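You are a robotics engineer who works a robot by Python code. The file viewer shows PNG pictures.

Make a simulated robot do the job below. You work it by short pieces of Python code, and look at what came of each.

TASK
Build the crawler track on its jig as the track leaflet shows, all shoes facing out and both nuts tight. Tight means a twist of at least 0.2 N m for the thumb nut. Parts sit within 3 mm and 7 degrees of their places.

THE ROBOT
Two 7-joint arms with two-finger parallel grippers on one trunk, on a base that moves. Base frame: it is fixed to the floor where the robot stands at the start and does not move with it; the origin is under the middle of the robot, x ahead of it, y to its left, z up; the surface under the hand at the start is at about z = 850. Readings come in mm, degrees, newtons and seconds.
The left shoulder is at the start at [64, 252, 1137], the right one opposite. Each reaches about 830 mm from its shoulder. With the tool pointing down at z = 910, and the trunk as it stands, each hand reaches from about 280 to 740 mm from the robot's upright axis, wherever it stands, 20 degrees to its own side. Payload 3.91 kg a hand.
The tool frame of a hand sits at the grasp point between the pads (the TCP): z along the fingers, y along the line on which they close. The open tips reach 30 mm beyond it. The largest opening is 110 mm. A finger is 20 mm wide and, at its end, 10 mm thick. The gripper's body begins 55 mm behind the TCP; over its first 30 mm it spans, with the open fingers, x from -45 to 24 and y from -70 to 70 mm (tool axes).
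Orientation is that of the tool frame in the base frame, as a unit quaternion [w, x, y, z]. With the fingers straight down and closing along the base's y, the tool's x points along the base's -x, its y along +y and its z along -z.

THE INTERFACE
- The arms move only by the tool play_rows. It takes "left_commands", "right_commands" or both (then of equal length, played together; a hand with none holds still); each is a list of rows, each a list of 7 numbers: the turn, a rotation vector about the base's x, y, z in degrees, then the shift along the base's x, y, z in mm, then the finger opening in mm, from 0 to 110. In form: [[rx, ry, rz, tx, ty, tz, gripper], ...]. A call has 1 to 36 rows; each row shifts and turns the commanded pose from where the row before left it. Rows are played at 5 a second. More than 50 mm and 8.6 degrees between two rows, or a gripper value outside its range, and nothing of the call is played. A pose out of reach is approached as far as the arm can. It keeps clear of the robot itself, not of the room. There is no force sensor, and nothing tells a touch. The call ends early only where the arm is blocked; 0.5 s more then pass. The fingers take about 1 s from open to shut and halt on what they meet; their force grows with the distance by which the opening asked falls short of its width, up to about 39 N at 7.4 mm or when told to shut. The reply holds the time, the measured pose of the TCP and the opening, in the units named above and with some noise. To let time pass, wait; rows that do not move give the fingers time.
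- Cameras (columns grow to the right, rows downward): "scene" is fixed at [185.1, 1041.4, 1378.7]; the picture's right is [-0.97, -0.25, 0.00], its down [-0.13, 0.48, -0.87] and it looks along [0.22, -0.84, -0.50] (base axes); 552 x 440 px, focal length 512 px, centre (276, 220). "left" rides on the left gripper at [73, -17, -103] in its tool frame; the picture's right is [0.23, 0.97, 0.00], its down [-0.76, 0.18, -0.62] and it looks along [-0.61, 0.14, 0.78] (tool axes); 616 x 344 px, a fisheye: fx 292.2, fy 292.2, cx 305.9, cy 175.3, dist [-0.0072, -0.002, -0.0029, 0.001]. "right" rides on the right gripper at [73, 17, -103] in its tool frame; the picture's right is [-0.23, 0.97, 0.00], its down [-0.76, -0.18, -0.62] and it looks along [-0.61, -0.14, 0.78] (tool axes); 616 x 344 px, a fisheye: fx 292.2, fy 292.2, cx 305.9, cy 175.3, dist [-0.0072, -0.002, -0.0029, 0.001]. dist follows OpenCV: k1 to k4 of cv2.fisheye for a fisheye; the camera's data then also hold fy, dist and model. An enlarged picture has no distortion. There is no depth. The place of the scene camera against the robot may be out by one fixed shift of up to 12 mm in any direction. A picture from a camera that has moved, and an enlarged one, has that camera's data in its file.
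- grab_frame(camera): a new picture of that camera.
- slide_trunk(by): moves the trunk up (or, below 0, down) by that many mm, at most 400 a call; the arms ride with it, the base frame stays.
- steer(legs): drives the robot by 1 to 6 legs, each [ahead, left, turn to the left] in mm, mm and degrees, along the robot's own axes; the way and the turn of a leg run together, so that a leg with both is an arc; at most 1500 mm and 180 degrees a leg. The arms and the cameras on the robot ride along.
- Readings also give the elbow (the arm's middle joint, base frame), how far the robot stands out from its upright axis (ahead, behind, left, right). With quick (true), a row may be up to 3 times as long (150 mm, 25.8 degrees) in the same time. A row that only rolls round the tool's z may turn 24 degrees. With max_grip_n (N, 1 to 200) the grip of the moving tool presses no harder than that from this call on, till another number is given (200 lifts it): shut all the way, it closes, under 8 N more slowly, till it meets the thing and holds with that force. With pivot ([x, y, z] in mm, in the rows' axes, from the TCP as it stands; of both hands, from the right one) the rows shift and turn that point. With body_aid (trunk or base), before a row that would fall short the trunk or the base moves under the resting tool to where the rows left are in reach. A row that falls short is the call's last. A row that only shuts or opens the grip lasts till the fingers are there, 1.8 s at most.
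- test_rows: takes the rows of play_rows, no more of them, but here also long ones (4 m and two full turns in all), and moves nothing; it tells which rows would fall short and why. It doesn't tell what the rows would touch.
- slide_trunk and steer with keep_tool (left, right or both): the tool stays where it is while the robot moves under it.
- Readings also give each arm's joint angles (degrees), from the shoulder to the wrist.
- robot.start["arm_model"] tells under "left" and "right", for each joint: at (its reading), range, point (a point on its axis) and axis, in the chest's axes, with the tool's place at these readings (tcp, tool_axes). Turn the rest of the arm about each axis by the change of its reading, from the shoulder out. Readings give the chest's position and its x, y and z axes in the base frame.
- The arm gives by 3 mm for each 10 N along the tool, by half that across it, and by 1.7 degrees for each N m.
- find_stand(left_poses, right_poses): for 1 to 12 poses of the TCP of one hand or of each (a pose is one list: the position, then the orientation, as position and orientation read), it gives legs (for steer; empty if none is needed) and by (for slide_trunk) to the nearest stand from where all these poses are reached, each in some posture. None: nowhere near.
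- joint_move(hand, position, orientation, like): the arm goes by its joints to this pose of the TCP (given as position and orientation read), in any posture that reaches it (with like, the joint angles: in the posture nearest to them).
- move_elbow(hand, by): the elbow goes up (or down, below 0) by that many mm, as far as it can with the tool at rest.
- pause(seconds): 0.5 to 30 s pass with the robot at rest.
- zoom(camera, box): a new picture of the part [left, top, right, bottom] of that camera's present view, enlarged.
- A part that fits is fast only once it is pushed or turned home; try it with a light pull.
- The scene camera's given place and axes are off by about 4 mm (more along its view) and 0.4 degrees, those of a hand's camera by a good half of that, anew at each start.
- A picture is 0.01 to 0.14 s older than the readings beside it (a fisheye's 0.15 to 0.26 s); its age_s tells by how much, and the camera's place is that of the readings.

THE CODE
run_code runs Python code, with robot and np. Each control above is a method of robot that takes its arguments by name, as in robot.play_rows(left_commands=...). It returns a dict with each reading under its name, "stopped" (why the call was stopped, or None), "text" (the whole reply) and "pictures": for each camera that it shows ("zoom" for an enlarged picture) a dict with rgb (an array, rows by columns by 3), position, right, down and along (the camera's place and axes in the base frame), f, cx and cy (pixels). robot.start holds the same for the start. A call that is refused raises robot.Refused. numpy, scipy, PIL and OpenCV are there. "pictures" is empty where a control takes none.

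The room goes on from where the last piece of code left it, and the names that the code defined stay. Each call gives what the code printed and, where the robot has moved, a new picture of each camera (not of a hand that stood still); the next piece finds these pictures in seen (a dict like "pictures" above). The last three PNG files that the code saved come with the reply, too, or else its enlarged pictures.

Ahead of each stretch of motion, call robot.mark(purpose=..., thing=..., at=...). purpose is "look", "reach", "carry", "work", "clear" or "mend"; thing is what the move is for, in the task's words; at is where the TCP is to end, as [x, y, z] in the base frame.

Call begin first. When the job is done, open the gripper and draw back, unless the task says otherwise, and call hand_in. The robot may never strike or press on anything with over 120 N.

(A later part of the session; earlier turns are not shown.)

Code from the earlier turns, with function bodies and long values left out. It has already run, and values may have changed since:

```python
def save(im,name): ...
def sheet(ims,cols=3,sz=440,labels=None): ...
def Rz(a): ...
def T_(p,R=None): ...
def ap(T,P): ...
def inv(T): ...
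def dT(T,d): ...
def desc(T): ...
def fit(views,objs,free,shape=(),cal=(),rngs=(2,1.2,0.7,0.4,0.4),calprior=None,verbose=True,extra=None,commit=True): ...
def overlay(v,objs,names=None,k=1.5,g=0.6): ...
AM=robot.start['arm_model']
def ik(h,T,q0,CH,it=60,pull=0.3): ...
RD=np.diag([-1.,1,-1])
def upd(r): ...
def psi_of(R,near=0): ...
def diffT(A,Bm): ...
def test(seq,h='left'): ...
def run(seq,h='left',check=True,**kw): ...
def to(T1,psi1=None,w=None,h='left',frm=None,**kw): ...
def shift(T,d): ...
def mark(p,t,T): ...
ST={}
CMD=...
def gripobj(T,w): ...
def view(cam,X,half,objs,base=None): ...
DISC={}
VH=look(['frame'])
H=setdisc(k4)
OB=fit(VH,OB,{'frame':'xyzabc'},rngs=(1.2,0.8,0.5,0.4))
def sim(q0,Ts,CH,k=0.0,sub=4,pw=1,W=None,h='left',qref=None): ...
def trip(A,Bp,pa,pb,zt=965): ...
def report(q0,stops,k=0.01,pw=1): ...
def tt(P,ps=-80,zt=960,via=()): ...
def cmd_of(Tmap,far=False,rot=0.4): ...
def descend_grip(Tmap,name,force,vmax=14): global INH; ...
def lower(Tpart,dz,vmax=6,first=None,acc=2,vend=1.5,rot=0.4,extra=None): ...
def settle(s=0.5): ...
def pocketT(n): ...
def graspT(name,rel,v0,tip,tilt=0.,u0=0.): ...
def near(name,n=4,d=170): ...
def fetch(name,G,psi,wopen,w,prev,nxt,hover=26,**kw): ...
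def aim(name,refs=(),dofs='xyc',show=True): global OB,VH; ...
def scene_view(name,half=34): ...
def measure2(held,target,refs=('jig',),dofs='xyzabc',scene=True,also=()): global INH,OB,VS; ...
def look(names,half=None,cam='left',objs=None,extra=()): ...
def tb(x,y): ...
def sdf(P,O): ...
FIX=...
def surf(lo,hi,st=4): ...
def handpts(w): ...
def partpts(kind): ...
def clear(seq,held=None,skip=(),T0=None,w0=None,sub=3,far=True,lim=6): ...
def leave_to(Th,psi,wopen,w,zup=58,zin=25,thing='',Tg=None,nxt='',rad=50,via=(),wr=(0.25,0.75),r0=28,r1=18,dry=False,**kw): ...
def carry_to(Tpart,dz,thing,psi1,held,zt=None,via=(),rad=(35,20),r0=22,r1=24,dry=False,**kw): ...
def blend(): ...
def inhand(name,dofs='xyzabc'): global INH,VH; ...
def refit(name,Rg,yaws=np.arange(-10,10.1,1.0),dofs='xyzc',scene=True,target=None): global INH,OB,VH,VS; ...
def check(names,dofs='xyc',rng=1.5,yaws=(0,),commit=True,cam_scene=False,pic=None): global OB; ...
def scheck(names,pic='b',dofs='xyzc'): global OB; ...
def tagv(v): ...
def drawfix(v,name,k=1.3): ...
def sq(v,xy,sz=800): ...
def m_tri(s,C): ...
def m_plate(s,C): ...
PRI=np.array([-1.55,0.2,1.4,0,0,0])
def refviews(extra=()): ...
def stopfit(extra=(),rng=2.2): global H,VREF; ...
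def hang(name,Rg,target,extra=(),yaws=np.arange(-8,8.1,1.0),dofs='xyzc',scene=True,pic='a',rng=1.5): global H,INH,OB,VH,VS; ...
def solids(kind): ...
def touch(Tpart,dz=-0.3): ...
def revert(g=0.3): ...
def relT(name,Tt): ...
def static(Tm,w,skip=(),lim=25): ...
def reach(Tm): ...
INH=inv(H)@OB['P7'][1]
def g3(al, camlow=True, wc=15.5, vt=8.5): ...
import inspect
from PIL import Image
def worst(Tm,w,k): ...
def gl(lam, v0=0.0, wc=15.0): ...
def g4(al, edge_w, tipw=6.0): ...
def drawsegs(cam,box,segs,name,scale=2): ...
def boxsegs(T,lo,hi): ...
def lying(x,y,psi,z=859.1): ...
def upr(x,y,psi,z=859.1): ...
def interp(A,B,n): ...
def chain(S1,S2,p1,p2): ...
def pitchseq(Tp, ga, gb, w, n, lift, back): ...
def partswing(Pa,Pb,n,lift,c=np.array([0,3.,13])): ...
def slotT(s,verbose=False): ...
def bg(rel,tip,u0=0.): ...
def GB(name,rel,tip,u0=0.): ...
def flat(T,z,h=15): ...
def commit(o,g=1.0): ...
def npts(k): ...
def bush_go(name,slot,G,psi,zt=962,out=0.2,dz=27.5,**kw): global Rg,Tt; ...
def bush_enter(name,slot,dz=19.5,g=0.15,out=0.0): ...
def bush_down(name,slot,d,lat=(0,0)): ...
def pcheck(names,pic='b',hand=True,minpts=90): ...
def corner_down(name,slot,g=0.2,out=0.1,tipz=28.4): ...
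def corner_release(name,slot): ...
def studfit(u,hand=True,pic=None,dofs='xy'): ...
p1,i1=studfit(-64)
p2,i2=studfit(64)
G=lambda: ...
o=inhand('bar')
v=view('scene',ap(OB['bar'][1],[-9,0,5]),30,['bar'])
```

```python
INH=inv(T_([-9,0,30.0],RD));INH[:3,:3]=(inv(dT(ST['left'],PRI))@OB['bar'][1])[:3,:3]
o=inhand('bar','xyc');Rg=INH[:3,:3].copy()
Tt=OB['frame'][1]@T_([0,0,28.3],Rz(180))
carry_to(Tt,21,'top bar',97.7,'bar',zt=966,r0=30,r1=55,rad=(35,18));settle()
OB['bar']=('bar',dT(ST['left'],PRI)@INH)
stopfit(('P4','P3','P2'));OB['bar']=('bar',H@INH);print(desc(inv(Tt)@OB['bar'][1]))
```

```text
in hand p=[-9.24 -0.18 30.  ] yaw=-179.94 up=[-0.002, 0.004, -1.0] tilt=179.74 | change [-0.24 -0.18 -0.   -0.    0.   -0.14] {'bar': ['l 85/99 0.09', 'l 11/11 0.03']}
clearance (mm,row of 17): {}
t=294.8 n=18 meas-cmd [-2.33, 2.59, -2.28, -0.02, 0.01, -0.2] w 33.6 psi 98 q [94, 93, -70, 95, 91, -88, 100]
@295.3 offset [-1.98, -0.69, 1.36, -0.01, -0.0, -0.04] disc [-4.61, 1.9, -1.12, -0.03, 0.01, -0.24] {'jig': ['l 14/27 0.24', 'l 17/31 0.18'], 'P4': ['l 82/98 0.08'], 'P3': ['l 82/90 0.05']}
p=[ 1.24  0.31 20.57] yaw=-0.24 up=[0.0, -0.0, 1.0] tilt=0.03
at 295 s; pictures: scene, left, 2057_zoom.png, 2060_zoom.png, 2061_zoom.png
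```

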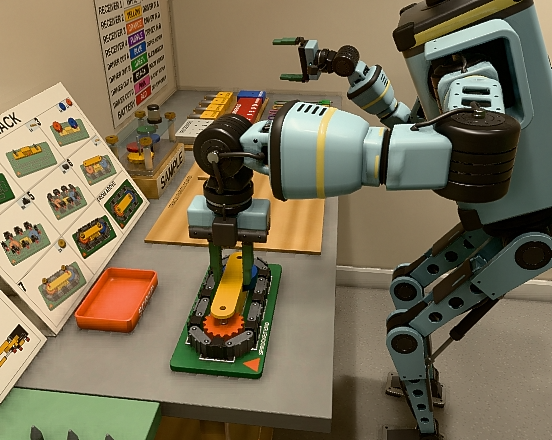

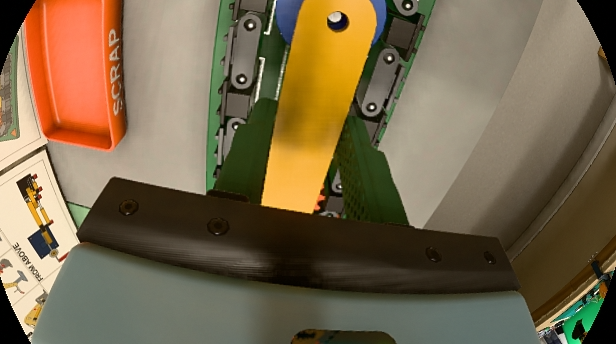

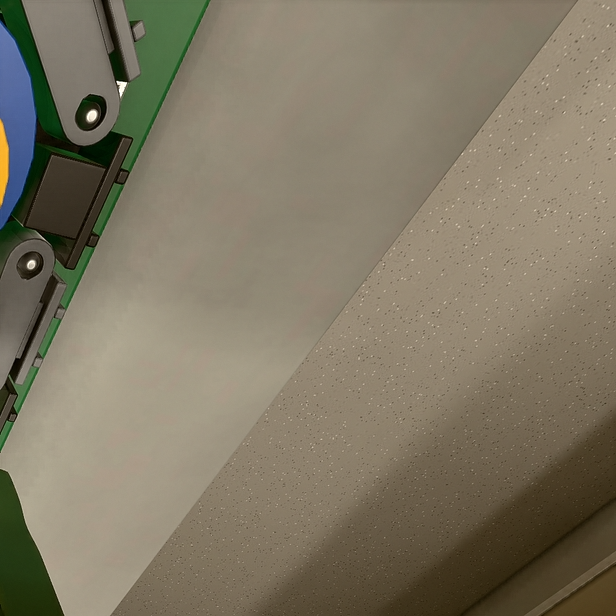

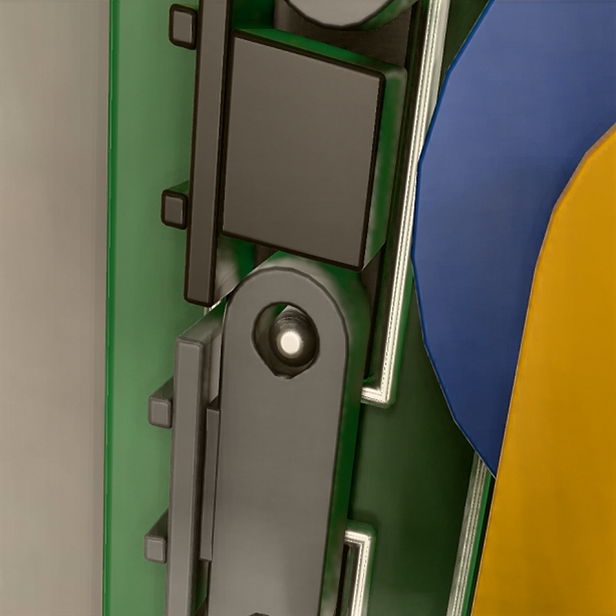

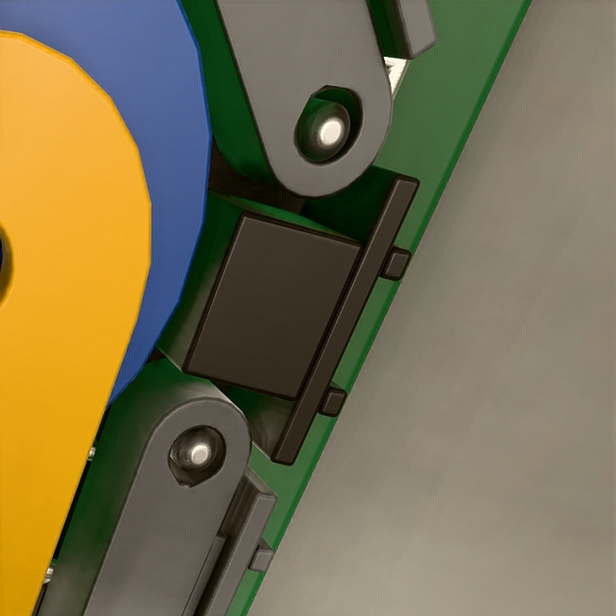

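```python
def barfit(dofs='xyzbc',pic='a'):
    global INH,H
    key=VREF[0]['stop'];OB['bar']=('bar',H@INH);vh=look(['bar'])
    for v in vh: v['stop']=key
    vs=[]
    for u in (58,-58):
        v=view('scene',ap(OB['bar'][1],[u,0,3]),28,['bar']);v['occ']={'g':gripobj(H,ST['w'])};v['wt']=0.8;vs.append(v)
    o=fit(vh+vs,OB,{'bar':dofs},rngs=(1.2,0.8,0.5,0.35),verbose=False);OB['bar']=o['bar'];INH=inv(H)@OB['bar'][1]
    R=inv(Tt)@OB['bar'][1];print('bar rel target',desc(R),fit.info);print('holes: idler end',(ap(R,[-64,0,0])-[-64,0,0]).round(2),'sprocket end',(ap(R,[64,0,0])-[64,0,0]).round(2));print('in hand',desc(INH))
    v=view('left',ap(OB['bar'][1],[-64,0,2]),10,['bar','frame'])
    if pic: save(sheet([overlay(x,OB,['bar','frame']) for x in vh[:1]+vs+([v] if v else [])],4,400),pic)
barfit()
```

```text
bar rel target p=[ 1.23  0.43 20.1 ] yaw=-0.16 up=[0.001, 0.005, 1.0] tilt=0.30 {'bar': ['l 92/114 0.12', 'l 20/25 0.10', 's 105/112 0.05', 's 37/41 0.09']}
holes: idler end [ 1.23  0.61 20.18] sprocket end [ 1.23  0.26 20.03]
in hand p=[-9.23 -0.06 30.47] yaw=179.98 up=[-0.003, 0.009, -1.0] tilt=179.45
at 295 s; pictures: a.png
```

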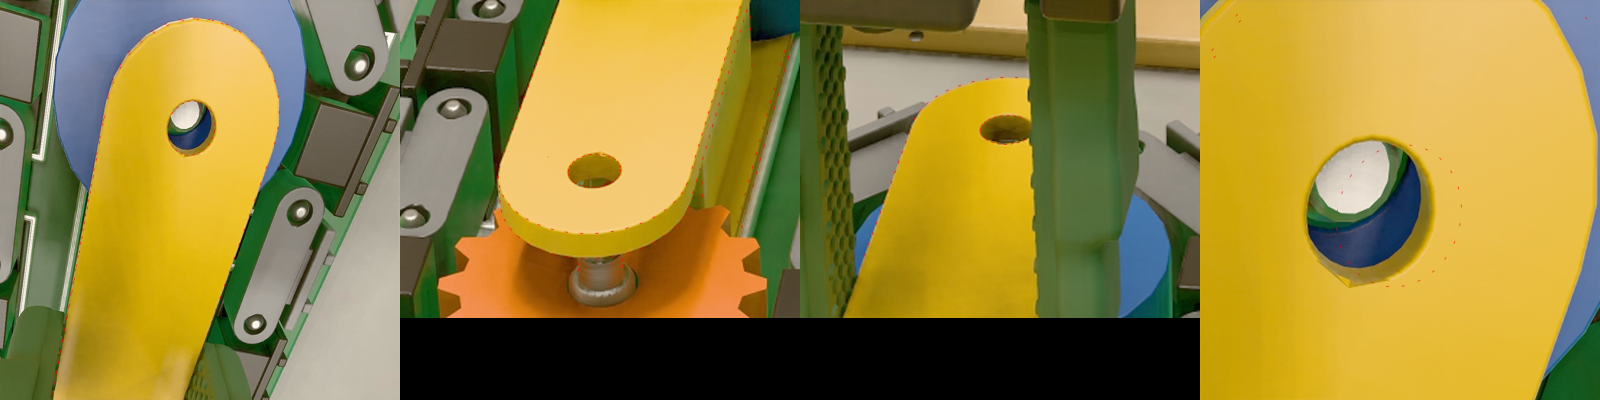

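```python
INH[:3,:3]=T_([0,0,0],Rg)[:3,:3];revert(0.3)
lower(Tt,13.0,vmax=3,acc=1.5,first=2.5);settle()
stopfit(('P4','P3'));barfit()
```

```text
t=296.2 n=3 meas-cmd [-2.66, 0.88, -2.66, -0.03, 0.01, -0.3] w 33.6 psi 98 q [94, 93, -70, 95, 91, -87, 100]
@296.7 offset [-1.77, 0.59, 1.79, -0.0, -0.01, -0.05] disc [-4.42, 1.36, -0.87, -0.04, -0.0, -0.35] {'jig': ['l 12/26 0.26', 'l 15/29 0.24'], 'P4': ['l 79/100 0.08'], 'P3': ['l 80/87 0.04']}
bar rel target p=[-0.05  0.11 13.06] yaw=-0.14 up=[0.001, 0.006, 1.0] tilt=0.35 {'bar': ['l 96/113 0.11', 's 106/112 0.07', 's 37/41 0.07']}
holes: idler end [-0.05  0.27 13.14] sprocket end [-0.05 -0.04 12.98]
in hand p=[-9.23 -0.03 30.45] yaw=179.95 up=[-0.003, 0.01, -1.0] tilt=179.41
at 297 s; pictures: scene, left, a.png
```

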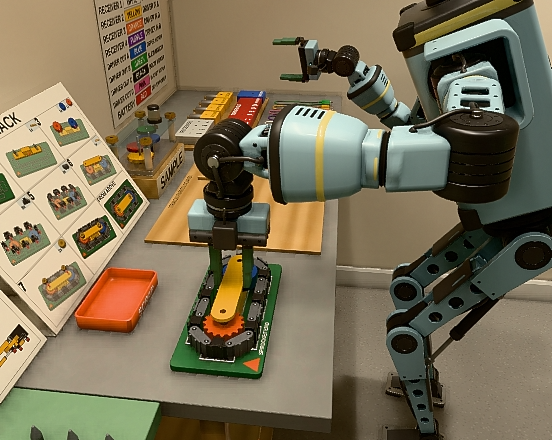

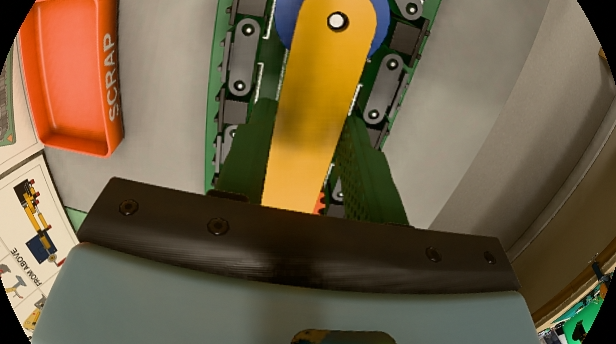

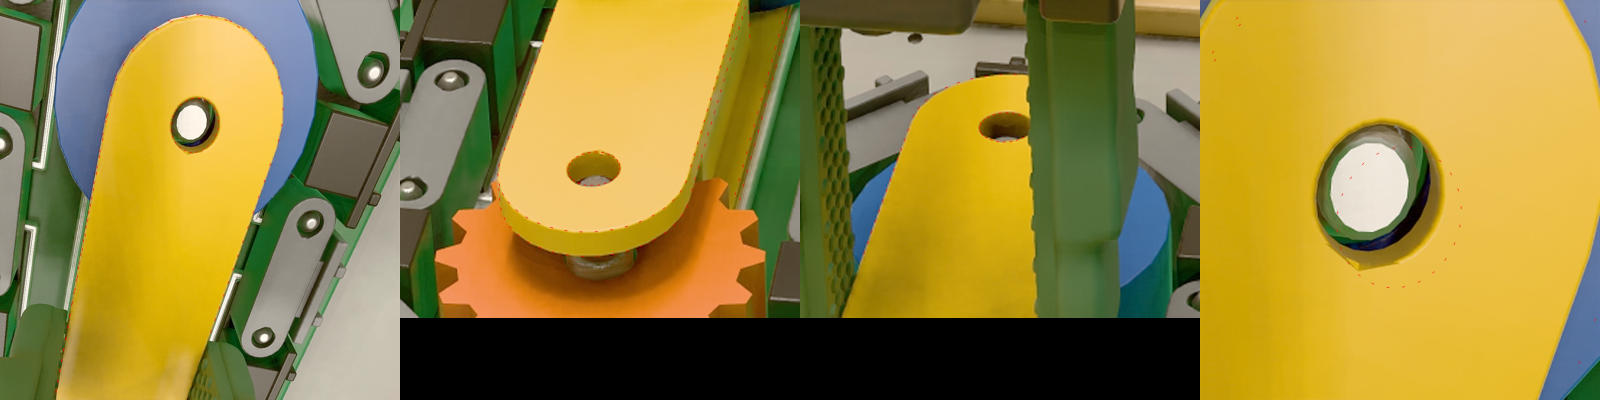

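```python
Tc=CMD['left'];run([(shift(Tc,[0,0,-d]),0.) for d in (3,6.5,10,12,13.2)]);settle()
stopfit(('P4','P3'));barfit()
```

```text
t=297.9 n=5 meas-cmd [-2.96, 1.28, -1.26, -0.03, 0.01, -0.14] w 33.6 psi 98 q [92, 93, -71, 95, 91, -85, 100]
@298.4 offset [-1.33, 0.2, 1.11, 0.0, -0.02, -0.08] disc [-4.39, 1.48, -0.15, -0.03, -0.01, -0.22] {'jig': ['l 8/14 0.22', 'l 11/21 0.24'], 'P4': ['l 82/100 0.11'], 'P3': ['l 79/87 0.05']}
bar rel target p=[0.02 0.09 0.49] yaw=0.00 up=[-0.001, -0.007, 1.0] tilt=0.41 {'bar': ['l 93/103 0.10', 'l 19/24 0.10', 's 99/101 0.08', 's 34/34 0.06']}
holes: idler end [0.02 0.08 0.45] sprocket end [0.02 0.09 0.53]
in hand p=[-9.19 -0.03 30.54] yaw=179.94 up=[-0.001, -0.003, -1.0] tilt=179.80
at 298 s; pictures: scene, left, a.png
```

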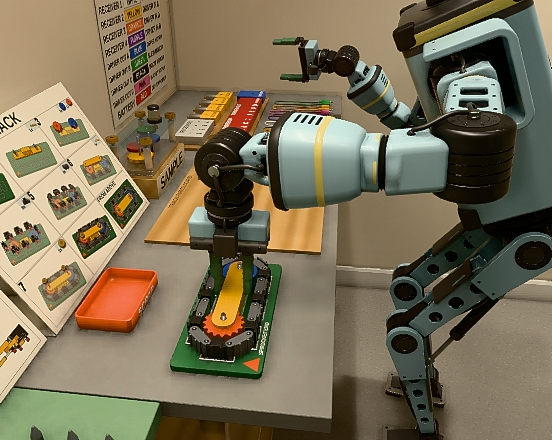

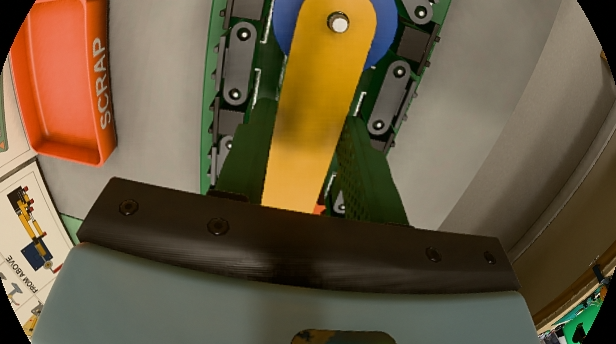

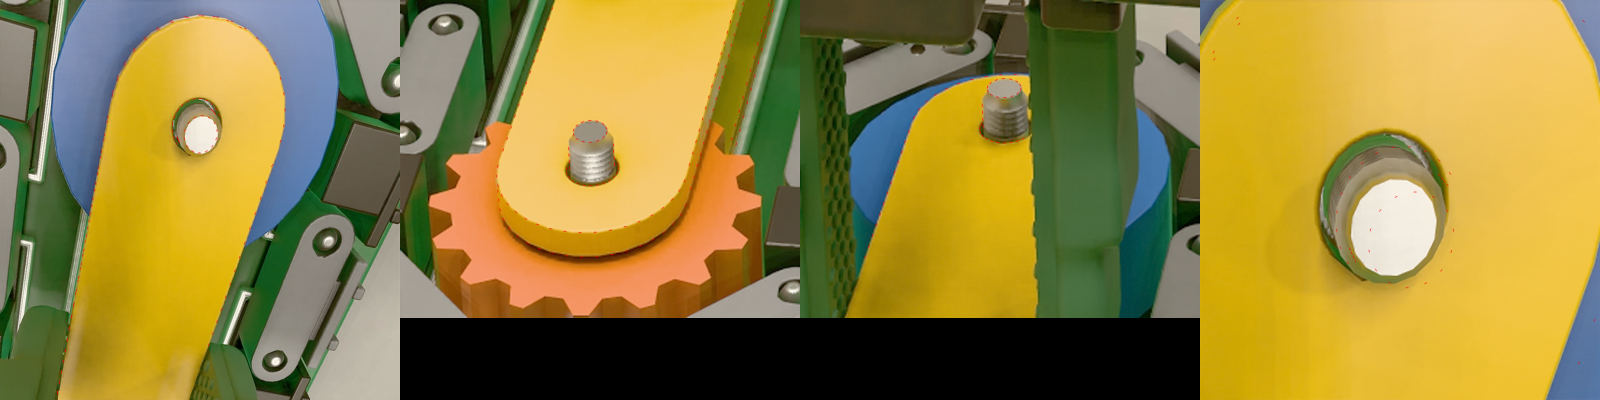

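```python
from scipy.spatial.transform import Rotation as Rot
def q_of(T): x,y,z,w=Rot.from_matrix(T[:3,:3]).as_quat();return [*T[:3,3].round(1).tolist(),w,x,y,z]
GN1=T_(OB['N1'][1][:3,3]+[0,0,32],Rz(7.6)@RD)
R2=OB['N2'][1][:3,:3];GN2=OB['N2'][1]@T_([0,0,33],Rz(20)@RD)
print(reach(GN1),reach(GN2))
studs=[OB['frame'][1]@T_([u,0,68],Rz(82.36+p)@RD) for u in (-64,64) for p in (0,)]
r=robot.find_stand(left_poses=[q_of(cmd_of(T,far=True)) for T in (GN1,shift(GN1,[0,0,60]),GN2,*studs)]);print(r['text'])
p=robot.grab_frame(camera='scene')['pictures']['scene']
def ray(p,u,v,z):
    d=np.array(p['along'])+np.array(p['right'])*(u-p['cx'])/p['f']+np.array(p['down'])*(v-p['cy'])/p['f'];o=np.array(p['position']);return (o+d*(z-o[2])/d[2]).round(0)
print('table far corners',ray(p,178,91,851),ray(p,341,93,851),'wall/floor',ray(p,360,280,0),ray(p,540,300,0))
r=robot.zoom(camera='scene',box=[300,240,552,440]);Image.fromarray(r['pictures']['zoom']['rgb']).resize((1104,880)).save('c.png')
print(FIX['tester'])
```

```text
([111, -23, -82, 2, 78, -85, 37], 81.0) ([106, -13, -86, 55, 76, -73, 88], 0.0)
legs: [[225.0, 0.0, 0.0]]
by: 0.0
table far corners [1019. -696.  851.] [ 428. -824.  851.] wall/floor [ 294. -862.    0.] [-466. -914.    0.]
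(array([[ 0.99, -0.13,  0.  ,  0.  ],
       [ 0.13,  0.99,  0.  ,  0.  ],
       [ 0.  ,  0.  ,  1.  ,  0.  ],
       [ 0.  ,  0.  ,  0.  ,  1.  ]]), [('b', [545, -640, 851], [800, -250, 861.5]), ('b', [563, -560, 861], [636.5, -317, 885.5]), ('b', [671.5, -425, 861], [750, -277, 886])])
at 298 s; pictures: scene, c.png
```

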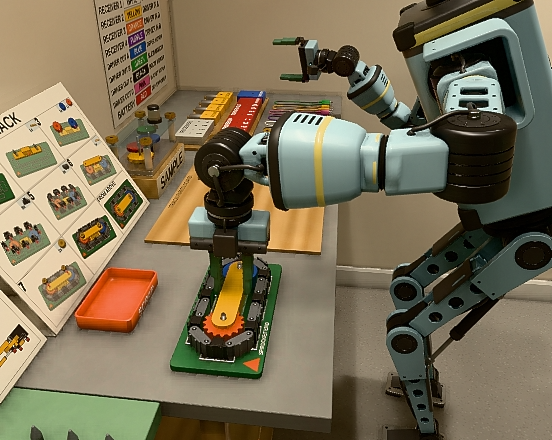

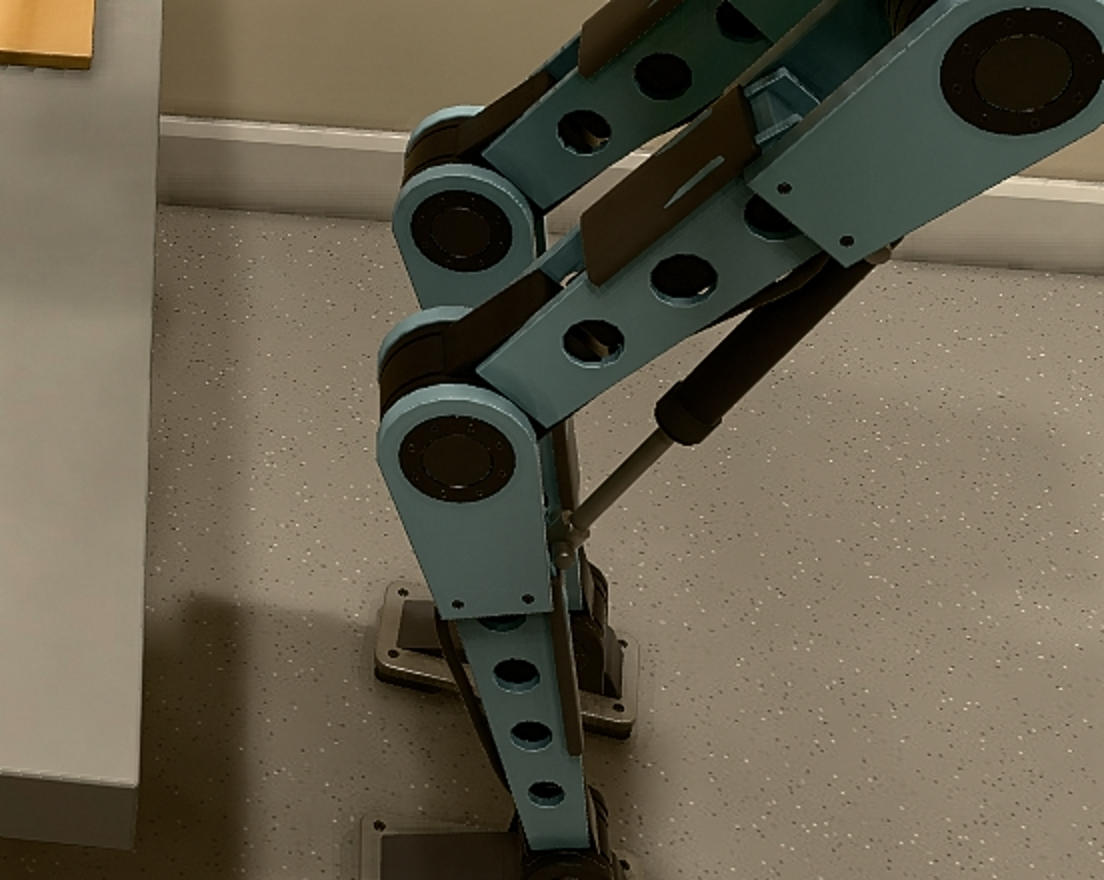

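```python
rg=np.array(AM['left']['range']);B0=np.array([14.1,-153.9,0])
def moved(dx,dy,dth): return T_(B0+[dx,dy,0],Rz(dth))@T_(-B0,np.eye(3))
for dx,dy,dth in ((100,0,0),(130,0,0),(160,0,0),(110,-50,0),(120,-70,0),(140,-50,0),(70,0,-12),(90,0,-12),(60,0,-18),(80,-20,-12),(100,-20,-10)):
    CH=moved(dx,dy,dth)@ST['CH'];res=[]
    for T,q0 in ((GN1,[110,0,-85,50,80,-85,70]),(shift(GN1,[0,0,50]),[110,0,-85,50,80,-85,70]),(GN2,[110,0,-85,60,80,-85,90]),(studs[0],[95,95,-75,85,90,-85,0]),(studs[1],[95,95,-75,110,90,-85,10])):
        q,e,m=ik('left',cmd_of(T,far=True),np.array(q0,float),CH,60);res.append((round(e),int(q[1]),int(q[3]),int(q[6])))
    print(dx,dy,dth,res)
```

```text
100 0 0 [(0, -9, 48, 65), (0, -8, 49, 66), (0, -7, 81, 109), (0, 110, 95, -14), (0, 110, 119, 10)]
130 0 0 [(0, -5, 60, 73), (0, -4, 61, 73), (0, -7, 87, 114), (0, 114, 98, -15), (0, 115, 123, 8)]
160 0 0 [(0, -2, 70, 80), (0, -2, 71, 80), (0, -7, 92, 120), (0, 119, 101, -18), (0, 121, 126, 6)]
110 -50 0 [(0, 1, 64, 70), (0, 2, 65, 70), (0, 1, 93, 112), (0, 108, 84, -23), (0, 111, 111, 0)]
120 -70 0 [(0, 6, 71, 72), (0, 6, 72, 72), (0, 4, 99, 114), (0, 107, 79, -28), (0, 113, 108, -3)]
140 -50 0 [(0, 4, 73, 76), (0, 4, 74, 76), (0, 1, 99, 117), (0, 112, 87, -25), (0, 117, 114, -1)]
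70 0 -12 [(0, 9, 61, 72), (0, 9, 62, 72), (0, 7, 89, 113), (0, 123, 93, -19), (0, 125, 118, 5)]
90 0 -12 [(0, 11, 68, 76), (0, 11, 69, 76), (0, 7, 93, 117), (0, 126, 95, -20), (0, 128, 120, 3)]
60 0 -18 [(0, 19, 68, 75), (0, 19, 69, 75), (0, 16, 95, 116), (0, 129, 91, -22), (0, 132, 117, 1)]
80 -20 -12 [(0, 13, 69, 74), (0, 14, 69, 74), (0, 11, 95, 116), (0, 122, 89, -23), (0, 126, 115, 0)]
100 -20 -10 [(0, 12, 71, 77), (0, 12, 72, 77), (0, 8, 97, 118), (0, 123, 91, -23), (0, 126, 117, 0)]
at 298 s; pictures: none, as the robot has not moved
```

```python
STEP=np.array([100.,-30,0])
Tg=cmd_of(T_(OB['N1'][1][:3,3]+[1,0,32],Rz(7.6)@RD),far=True)
Th=shift(Tg,-STEP+[0,0,58])
leave_to(Th,7.6,42,36,zup=45,zin=0.5,thing='top bar',Tg=Tg,nxt='thumb nut',rad=40,dry=True)
```

```text
clearance (mm,row of 19): {'hand-bar': (4.0, 1)}
at 298 s; pictures: scene
```

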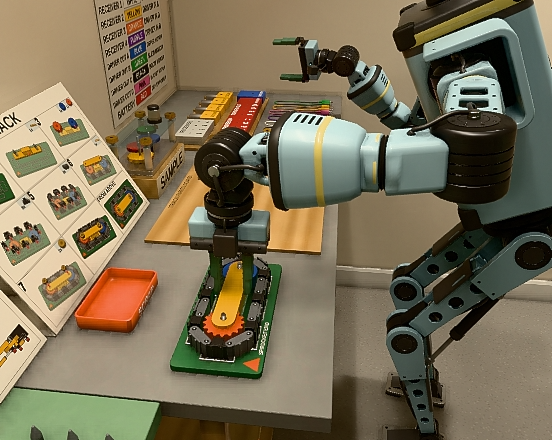

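```python
leave_to(Th,7.6,42,36,zup=45,zin=0.5,thing='top bar',Tg=Tg,nxt='thumb nut',rad=36)
vs=[view('scene',ap(OB['bar'][1],[u,0,3]),28,['bar']) for u in (58,0,-58)]
o=fit(vs,OB,{'bar':'yzc'},rngs=(1.2,0.8,0.5,0.35),verbose=False);print(desc(inv(OB['jig'][1])@o['bar'][1]),fit.info)
save(sheet([overlay(v,o,['bar','frame']) for v in vs],3,500),'a')
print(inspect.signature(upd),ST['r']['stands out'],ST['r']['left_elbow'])
```

```text
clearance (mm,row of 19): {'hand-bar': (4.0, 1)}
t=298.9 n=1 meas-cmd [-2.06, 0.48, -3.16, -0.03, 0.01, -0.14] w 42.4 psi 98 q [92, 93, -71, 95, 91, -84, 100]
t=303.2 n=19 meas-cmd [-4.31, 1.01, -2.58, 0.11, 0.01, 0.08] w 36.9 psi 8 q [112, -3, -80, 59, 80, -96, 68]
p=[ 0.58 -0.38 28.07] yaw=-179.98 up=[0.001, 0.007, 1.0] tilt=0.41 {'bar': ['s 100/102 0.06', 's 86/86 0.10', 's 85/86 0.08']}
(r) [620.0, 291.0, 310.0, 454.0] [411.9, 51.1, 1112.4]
at 303 s; pictures: scene, left, a.png
```

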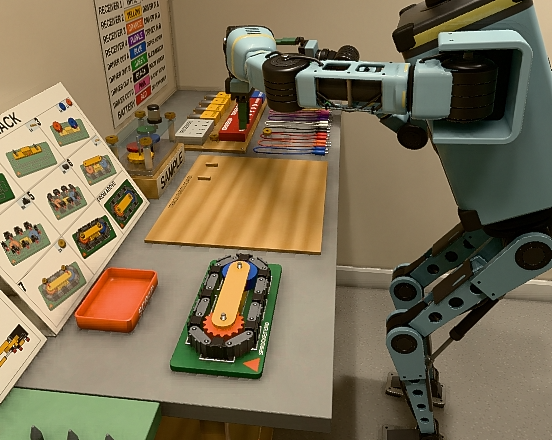

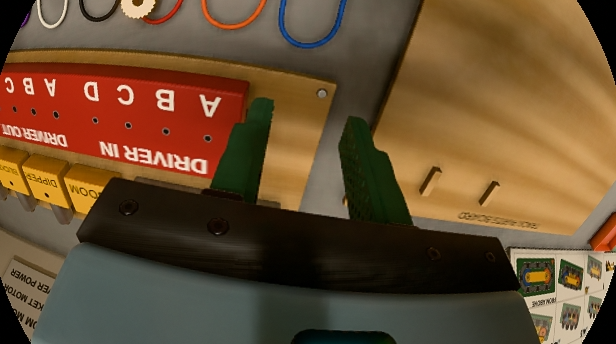

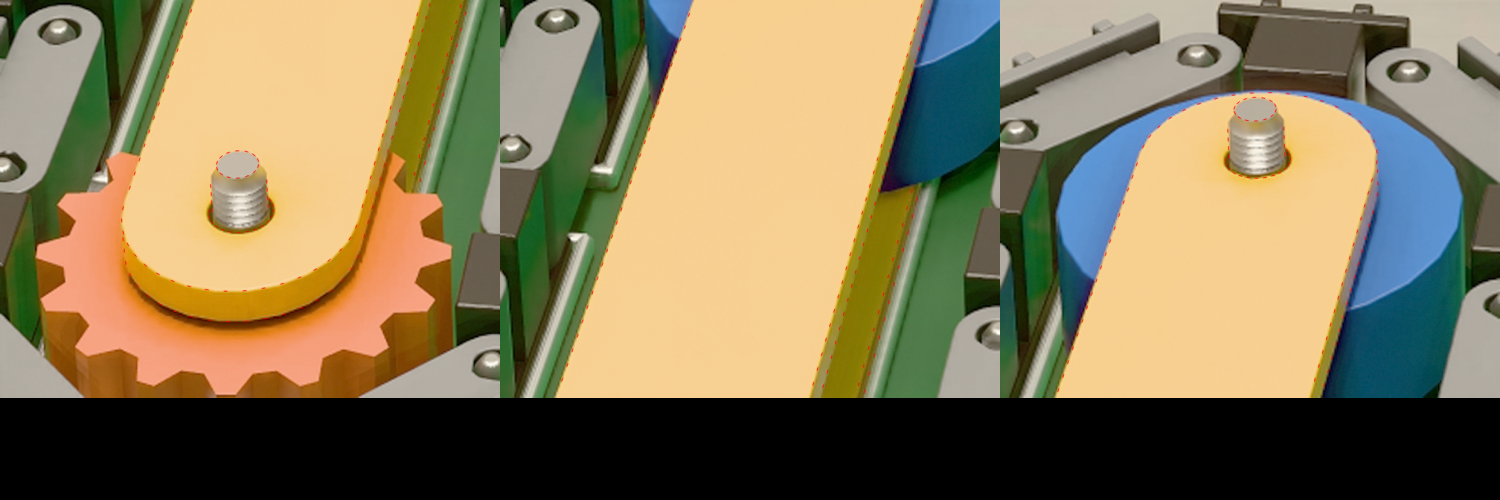

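```python
OB['bar']=('bar',OB['jig'][1]@T_([0.45,-0.3,28.05],Rz(180)))
b0=ST['r']['robot x, y, heading'];L0=ST['left'].copy();C0=CMD['left'].copy()
mark('reach','thumb nut',Tg)
r=robot.steer(legs=[[100,-30,0]]);upd(r);print(r['text'])
b1=r['robot x, y, heading'];Tb=T_([b1[0],b1[1],0],Rz(b1[2]))@inv(T_([b0[0],b0[1],0],Rz(b0[2])))
CMD['left']=Tb@C0;CMD['psi_left']+=b1[2]-b0[2]
print(diffT(ST['left'],Tb@L0).round(2),diffT(ST['left'],CMD['left']).round(2))
```

```text
t: 304.7
left_position: [688.2, -231.3, 949.2]
left_orientation: [0.0, -0.068, 0.998, 0.001]
left_width: 36.9
left_joint angles: [111.8, -2.7, -80.0, 59.0, 80.2, -96.2, 68.4]
left_elbow: [510.8, 22.0, 1112.4]
right_position: [653.9, -559.9, 1025.9]
right_orientation: [0.585, 0.46, 0.571, 0.347]
right_width: 110.0
right_joint angles: [31.8, 23.2, 8.3, 132.4, 5.1, -54.1, 88.4]
right_elbow: [236.8, -573.6, 833.3]
trunk travel left (down, up): [-399.0, 115.0]
robot x, y, heading: [117.6, -186.9, 0.1]
stands out: [621.0, 291.0, 309.0, 454.0]
chest position: [163.9, -185.8, 1145.0]
chest axes: [[0.8915, 0.0014, -0.4529], [-0.0015, 1.0, 0.0002], [0.4529, 0.0005, 0.8915]]
[-2.9   2.4  -0.5  -0.   -0.    0.11] [-7.21  3.41 -3.08  0.11  0.01  0.2 ]
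at 305 s; pictures: scene, right, left
```

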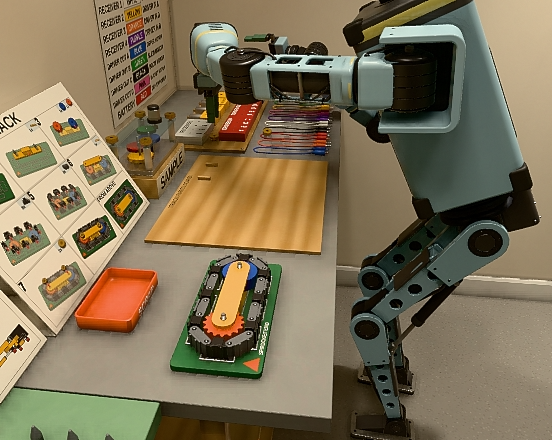

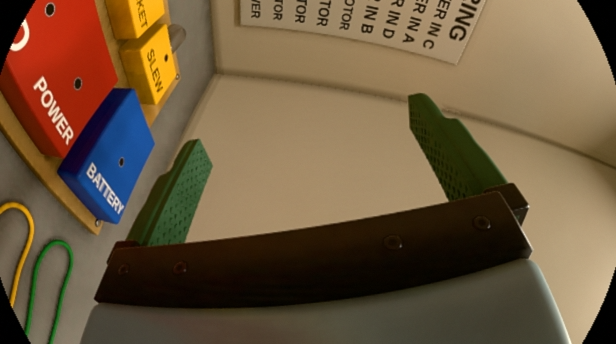

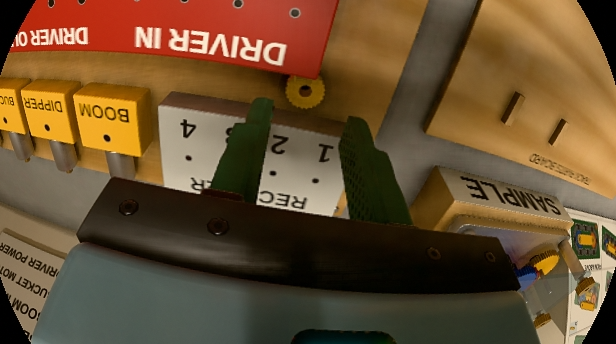

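```python
CMD['left']=shift(C0,[100.5,-30.5,0]);CMD['psi_left']=psi_of(C0[:3,:3],7.6)[0]
DISC['d']=diffT(dT(ST['left'],PRI),CMD['left'])
aim('N1',dofs='xy');print(desc(inv(OB['N1'][1])@H))
segs=boxsegs(FIX['tester'][0],[600,-360,861.5],[636.5,-317,885.5])+boxsegs(FIX['tester'][0],[671.5,-360,861.5],[700,-277,886])
drawsegs('left',[240,30,380,170],segs,'c.png')
```

```text
@304.7 offset [-2.25, 1.18, -0.54, 0.0, -0.0, 0.0] {'N1': ['l 73/120 0.19']}
disc [-6.46, 2.09, -3.62, 0.12, 0.01, 0.2]
N1 p=[ 686.82 -231.01  861.58] yaw=0.00 up=[0.0, -0.002, 1.0] tilt=0.10 | l 79/120 0.13
moved by [0.01 0.   0.   0.   0.   0.  ]
p=[-0.89  1.04 87.08] yaw=-172.20 up=[0.0, 0.0, -1.0] tilt=179.98
at 305 s; pictures: a.png, c.png
```

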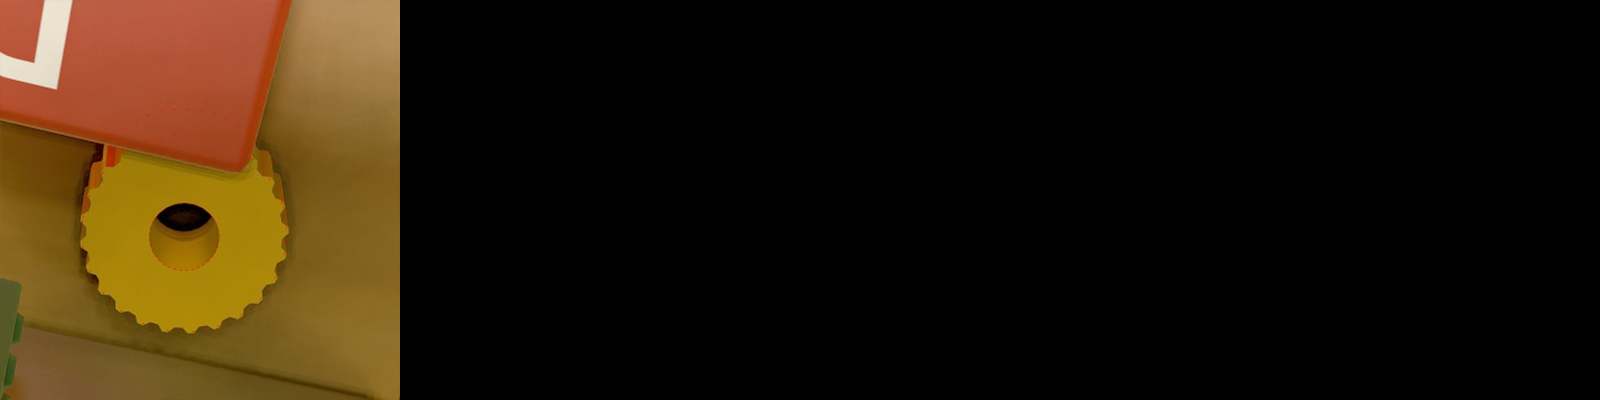

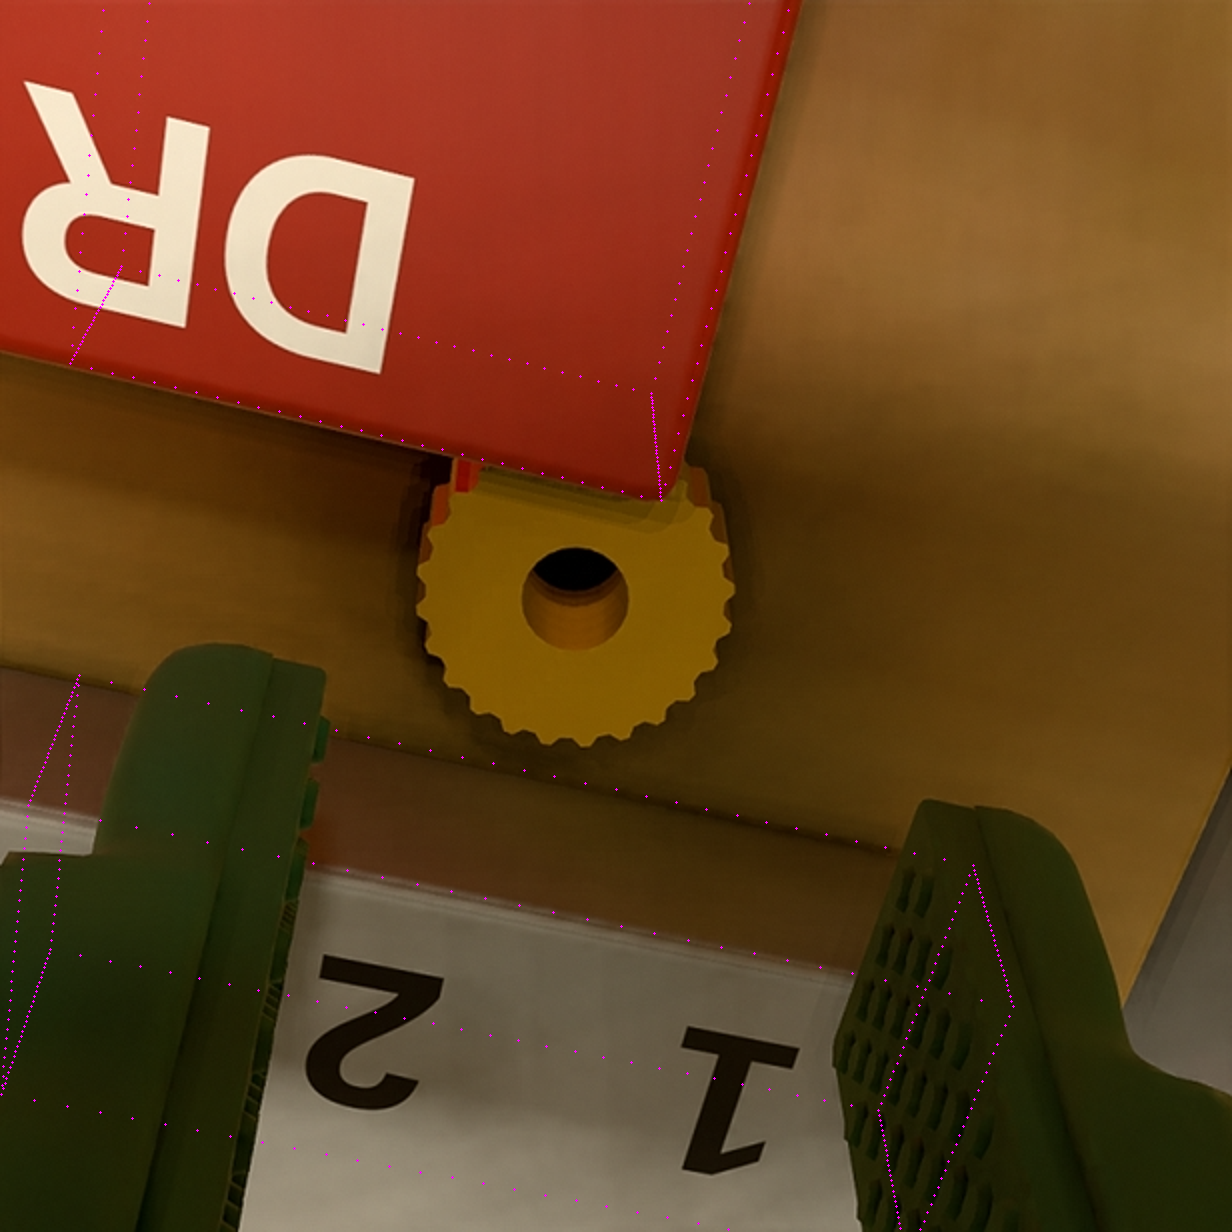

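```python
G=lambda: T_(OB['N1'][1][:3,3]+Rz(7.64)@[0.5,0,32.0],Rz(7.64)@RD)
revert(0.35);Tc=cmd_of(shift(G(),[0,0,27]));mark('reach','thumb nut',cmd_of(G()))
run(to(Tc,vmax=12,acc=5,vend=4));settle()
aim('N1',dofs='xy');print(desc(inv(G())@H),static(G(),36,skip=('N1',)))
```

```text
t=306.0 n=4 meas-cmd [-5.27, 1.71, -2.27, 0.16, 0.01, 0.23] w 36.9 psi 8 q [109, -3, -81, 58, 78, -94, 68]
@306.5 offset [-0.34, -0.12, -0.57, 0.0, -0.0, 0.0] {'N1': ['l 64/120 0.21']}
disc [-5.82, 1.99, -2.74, 0.16, 0.01, 0.23]
N1 p=[ 686.82 -231.    861.58] yaw=0.00 up=[0.0, -0.002, 1.0] tilt=0.10 | l 67/120 0.18
moved by [-0.    0.01  0.    0.    0.    0.  ]
p=[  0.29   0.55 -26.76] yaw=-0.16 up=[-0.0, 0.002, 1.0] tilt=0.11 {'tester': 2.1, 'table': 12.3}
at 306 s; pictures: scene, left, a.png
```

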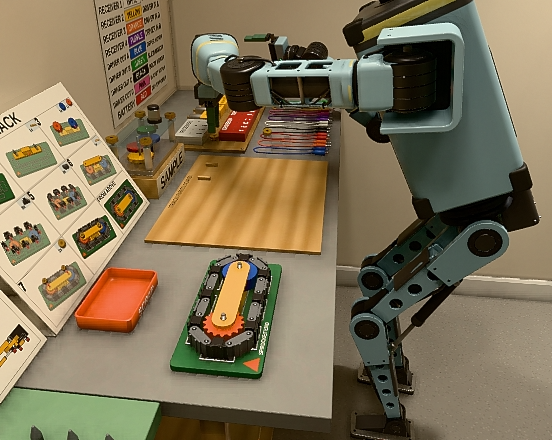

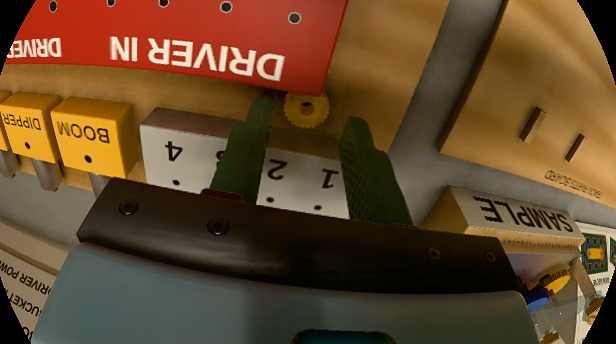

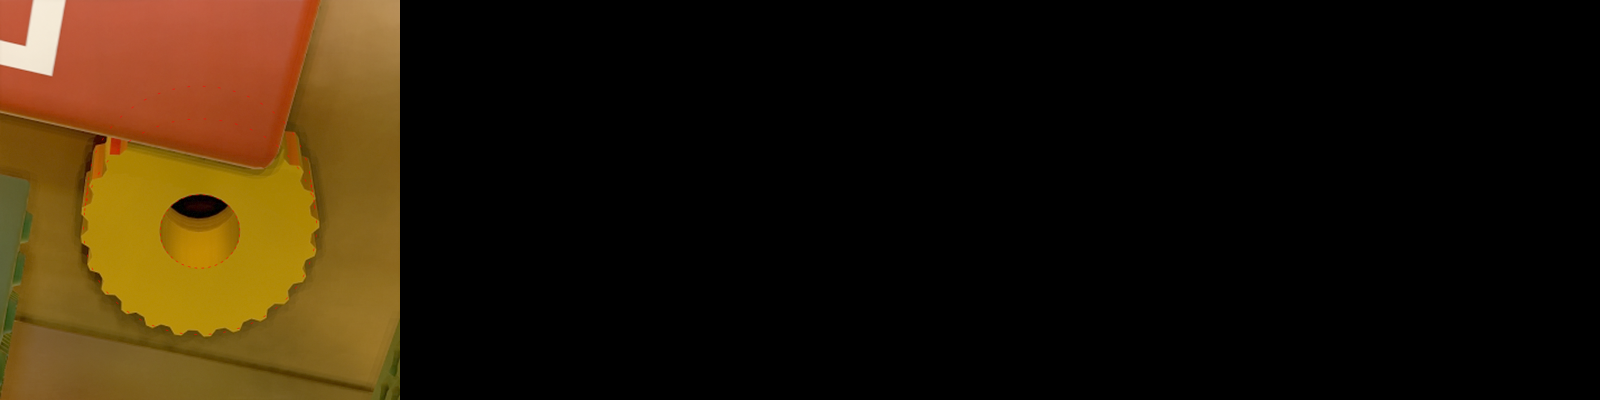

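```python
DISC['d'][2]=-2.0;DISC['d'][0]+=0.3
descend_grip(G(),'N1',20,vmax=9);print(ST['w'])
o=inhand('N1','xyz')
v=view('scene',ap(OB['N1'][1],[0,0,8]),30,['N1'])
save(sheet([overlay(x,o) for x in VH]+[overlay(v,OB,['N1'])],2,600),'a')
```

```text
t=308.3 n=5 meas-cmd [-3.43, 1.62, -2.58, 0.18, 0.01, 0.25] w 25.1 psi 8 q [107, -3, -82, 57, 76, -92, 67]
25.1
in hand p=[ 1.91 -0.47 29.13] yaw=-172.36 up=[0.0, -0.002, -1.0] tilt=179.90 | change [ 1.41 -0.47 -2.87  0.   -0.   -0.  ] {'N1': ['l 79/101 0.05']}
at 308 s; pictures: scene, left, a.png
```

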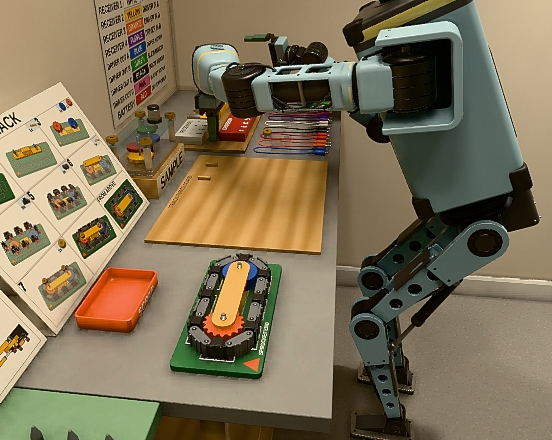

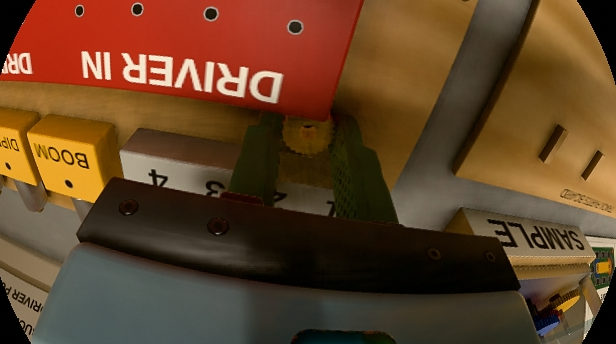

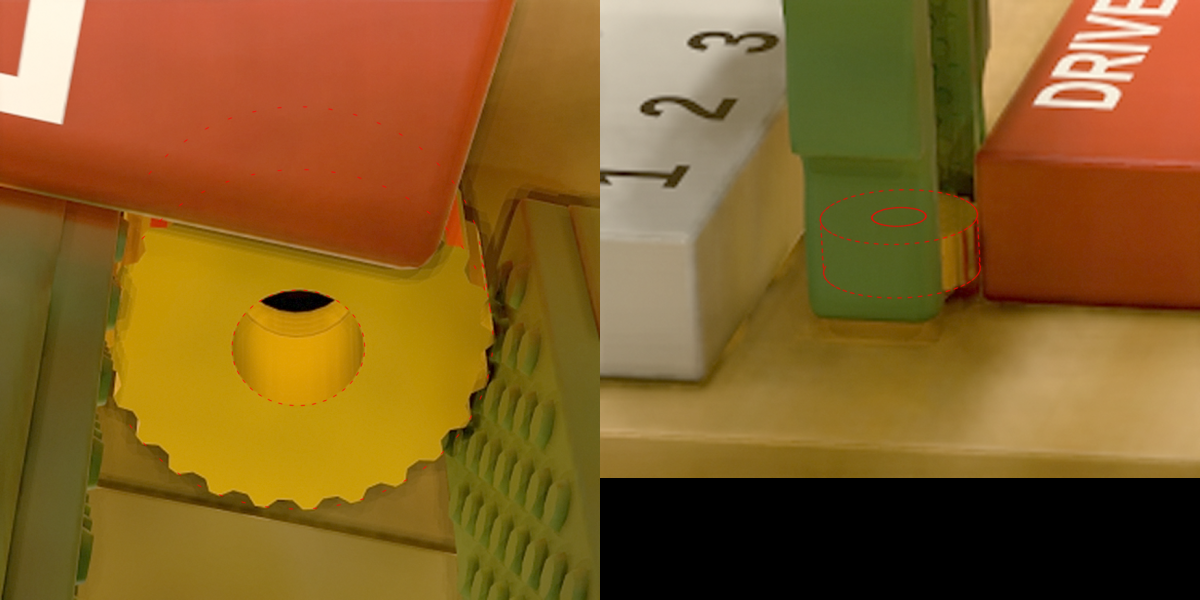

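```python
INH[:3,3]=[0.6,-0.1,31.9];INH[:3,:3]=inv(T_([0,0,0],Rz(7.64)@RD))[:3,:3]
STUD={'spr':ap(OB['jig'][1],[-63.65,-0.3,42.4]),'idl':ap(OB['jig'][1],[64.35,-0.25,42.4])}
def nutT(p,psi): return T_(p,Rz(psi)@RD)@T_([0,0,0],INH[:3,:3])
Tt=nutT(STUD['spr'],130);T0=CMD['left']
Tc=cmd_of(shift(Tt,[0,0,5])@inv(INH),far=True)
a=Rz(7.64)@[1.5,0,0]
seq=to(Tc,130,via=[T0[:3,3]+a+[0,0,8],T0[:3,3]+a+[0,0,80],Tc[:3,3]+[0,0,30]],rad=(3,42,22),r0=50,r1=60,vend=3)
c=clear(seq,'N1');test(seq);print(len(seq))
qs=sim(ST['q'],[s[0] for s in seq],ST['CH'],k=0.01,pw=3,sub=2);print(qs[::4].round(0),qs[-1].round(0))
```

```text
clearance (mm,row of 23): {'part-tester': (2.5, 1), 'hand-tester': (5.7, 1)}
23
[[ 108.   -4.  -81.   55.   77.  -93.   66.]
 [ 111.   14.  -76.   81.   82. -101.   83.]
 [ 106.   44.  -71.  110.   87. -103.  114.]
 [ 102.   75.  -67.  121.   91.  -99.  127.]
 [  98.  100.  -69.  114.   94.  -91.  129.]
 [  97.  108.  -73.   90.   96.  -88.  113.]] [ 96. 108. -77.  88.  97. -83. 111.]
at 308 s; pictures: scene
```

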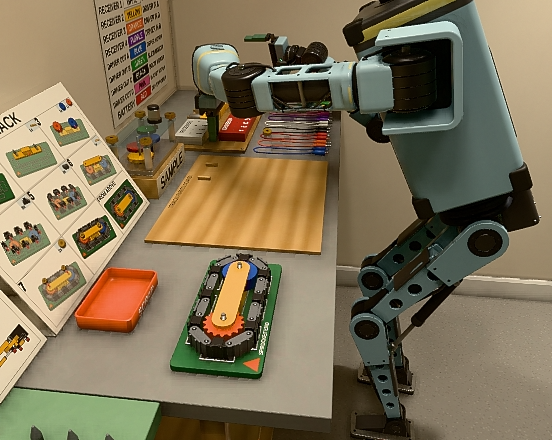

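```python
mark('carry','thumb nut',shift(Tc,[0,0,-7]));run(seq);settle()
OB['N1']=('nut',dT(ST['left'],PRI)@INH)
stopfit(('P6','P7','B6','B1'),rng=3.5);OB['N1']=('nut',H@INH);print('nut rel stud',(OB['N1'][1][:3,3]-STUD['spr']).round(2))
def nutviews(name,half=17):
    vh=look([name],half=half)
    for v in vh: v['stop']=VREF[0]['stop']
    v=view('scene',ap(OB[name][1],[0,0,4]),half,[name]);v['occ']={'g':gripobj(H,ST['w'])};v['wt']=1.0
    return vh+[v]
vv=nutviews('N1');save(sheet([overlay(v,OB,['N1','frame','bar']) for v in vv],2,780),'a')
```

```text
t=313.4 n=23 meas-cmd [-5.62, 2.89, -2.65, -0.01, 0.26, 0.1] w 24.8 psi 130 q [96, 108, -78, 88, 96, -83, 110]
@313.9 offset [-1.03, -0.23, 1.73, -0.01, 0.03, -0.04] disc [-6.25, 2.76, -0.73, -0.07, 0.18, 0.06] {'jig': ['l 4/10 0.36', 'l 6/12 0.25', 'l 12/29 0.28'], 'tri': ['l 6/10 0.10', 'l 6/10 0.07', 'l 15/15 0.04'], 'P7': ['l 83/105 0.14'], 'B6': ['l 93/132 0.14'], 'B1': ['l 110/129 0.11']}
nut rel stud [-2.25  2.02  4.97]
at 314 s; pictures: scene, left, a.png
```

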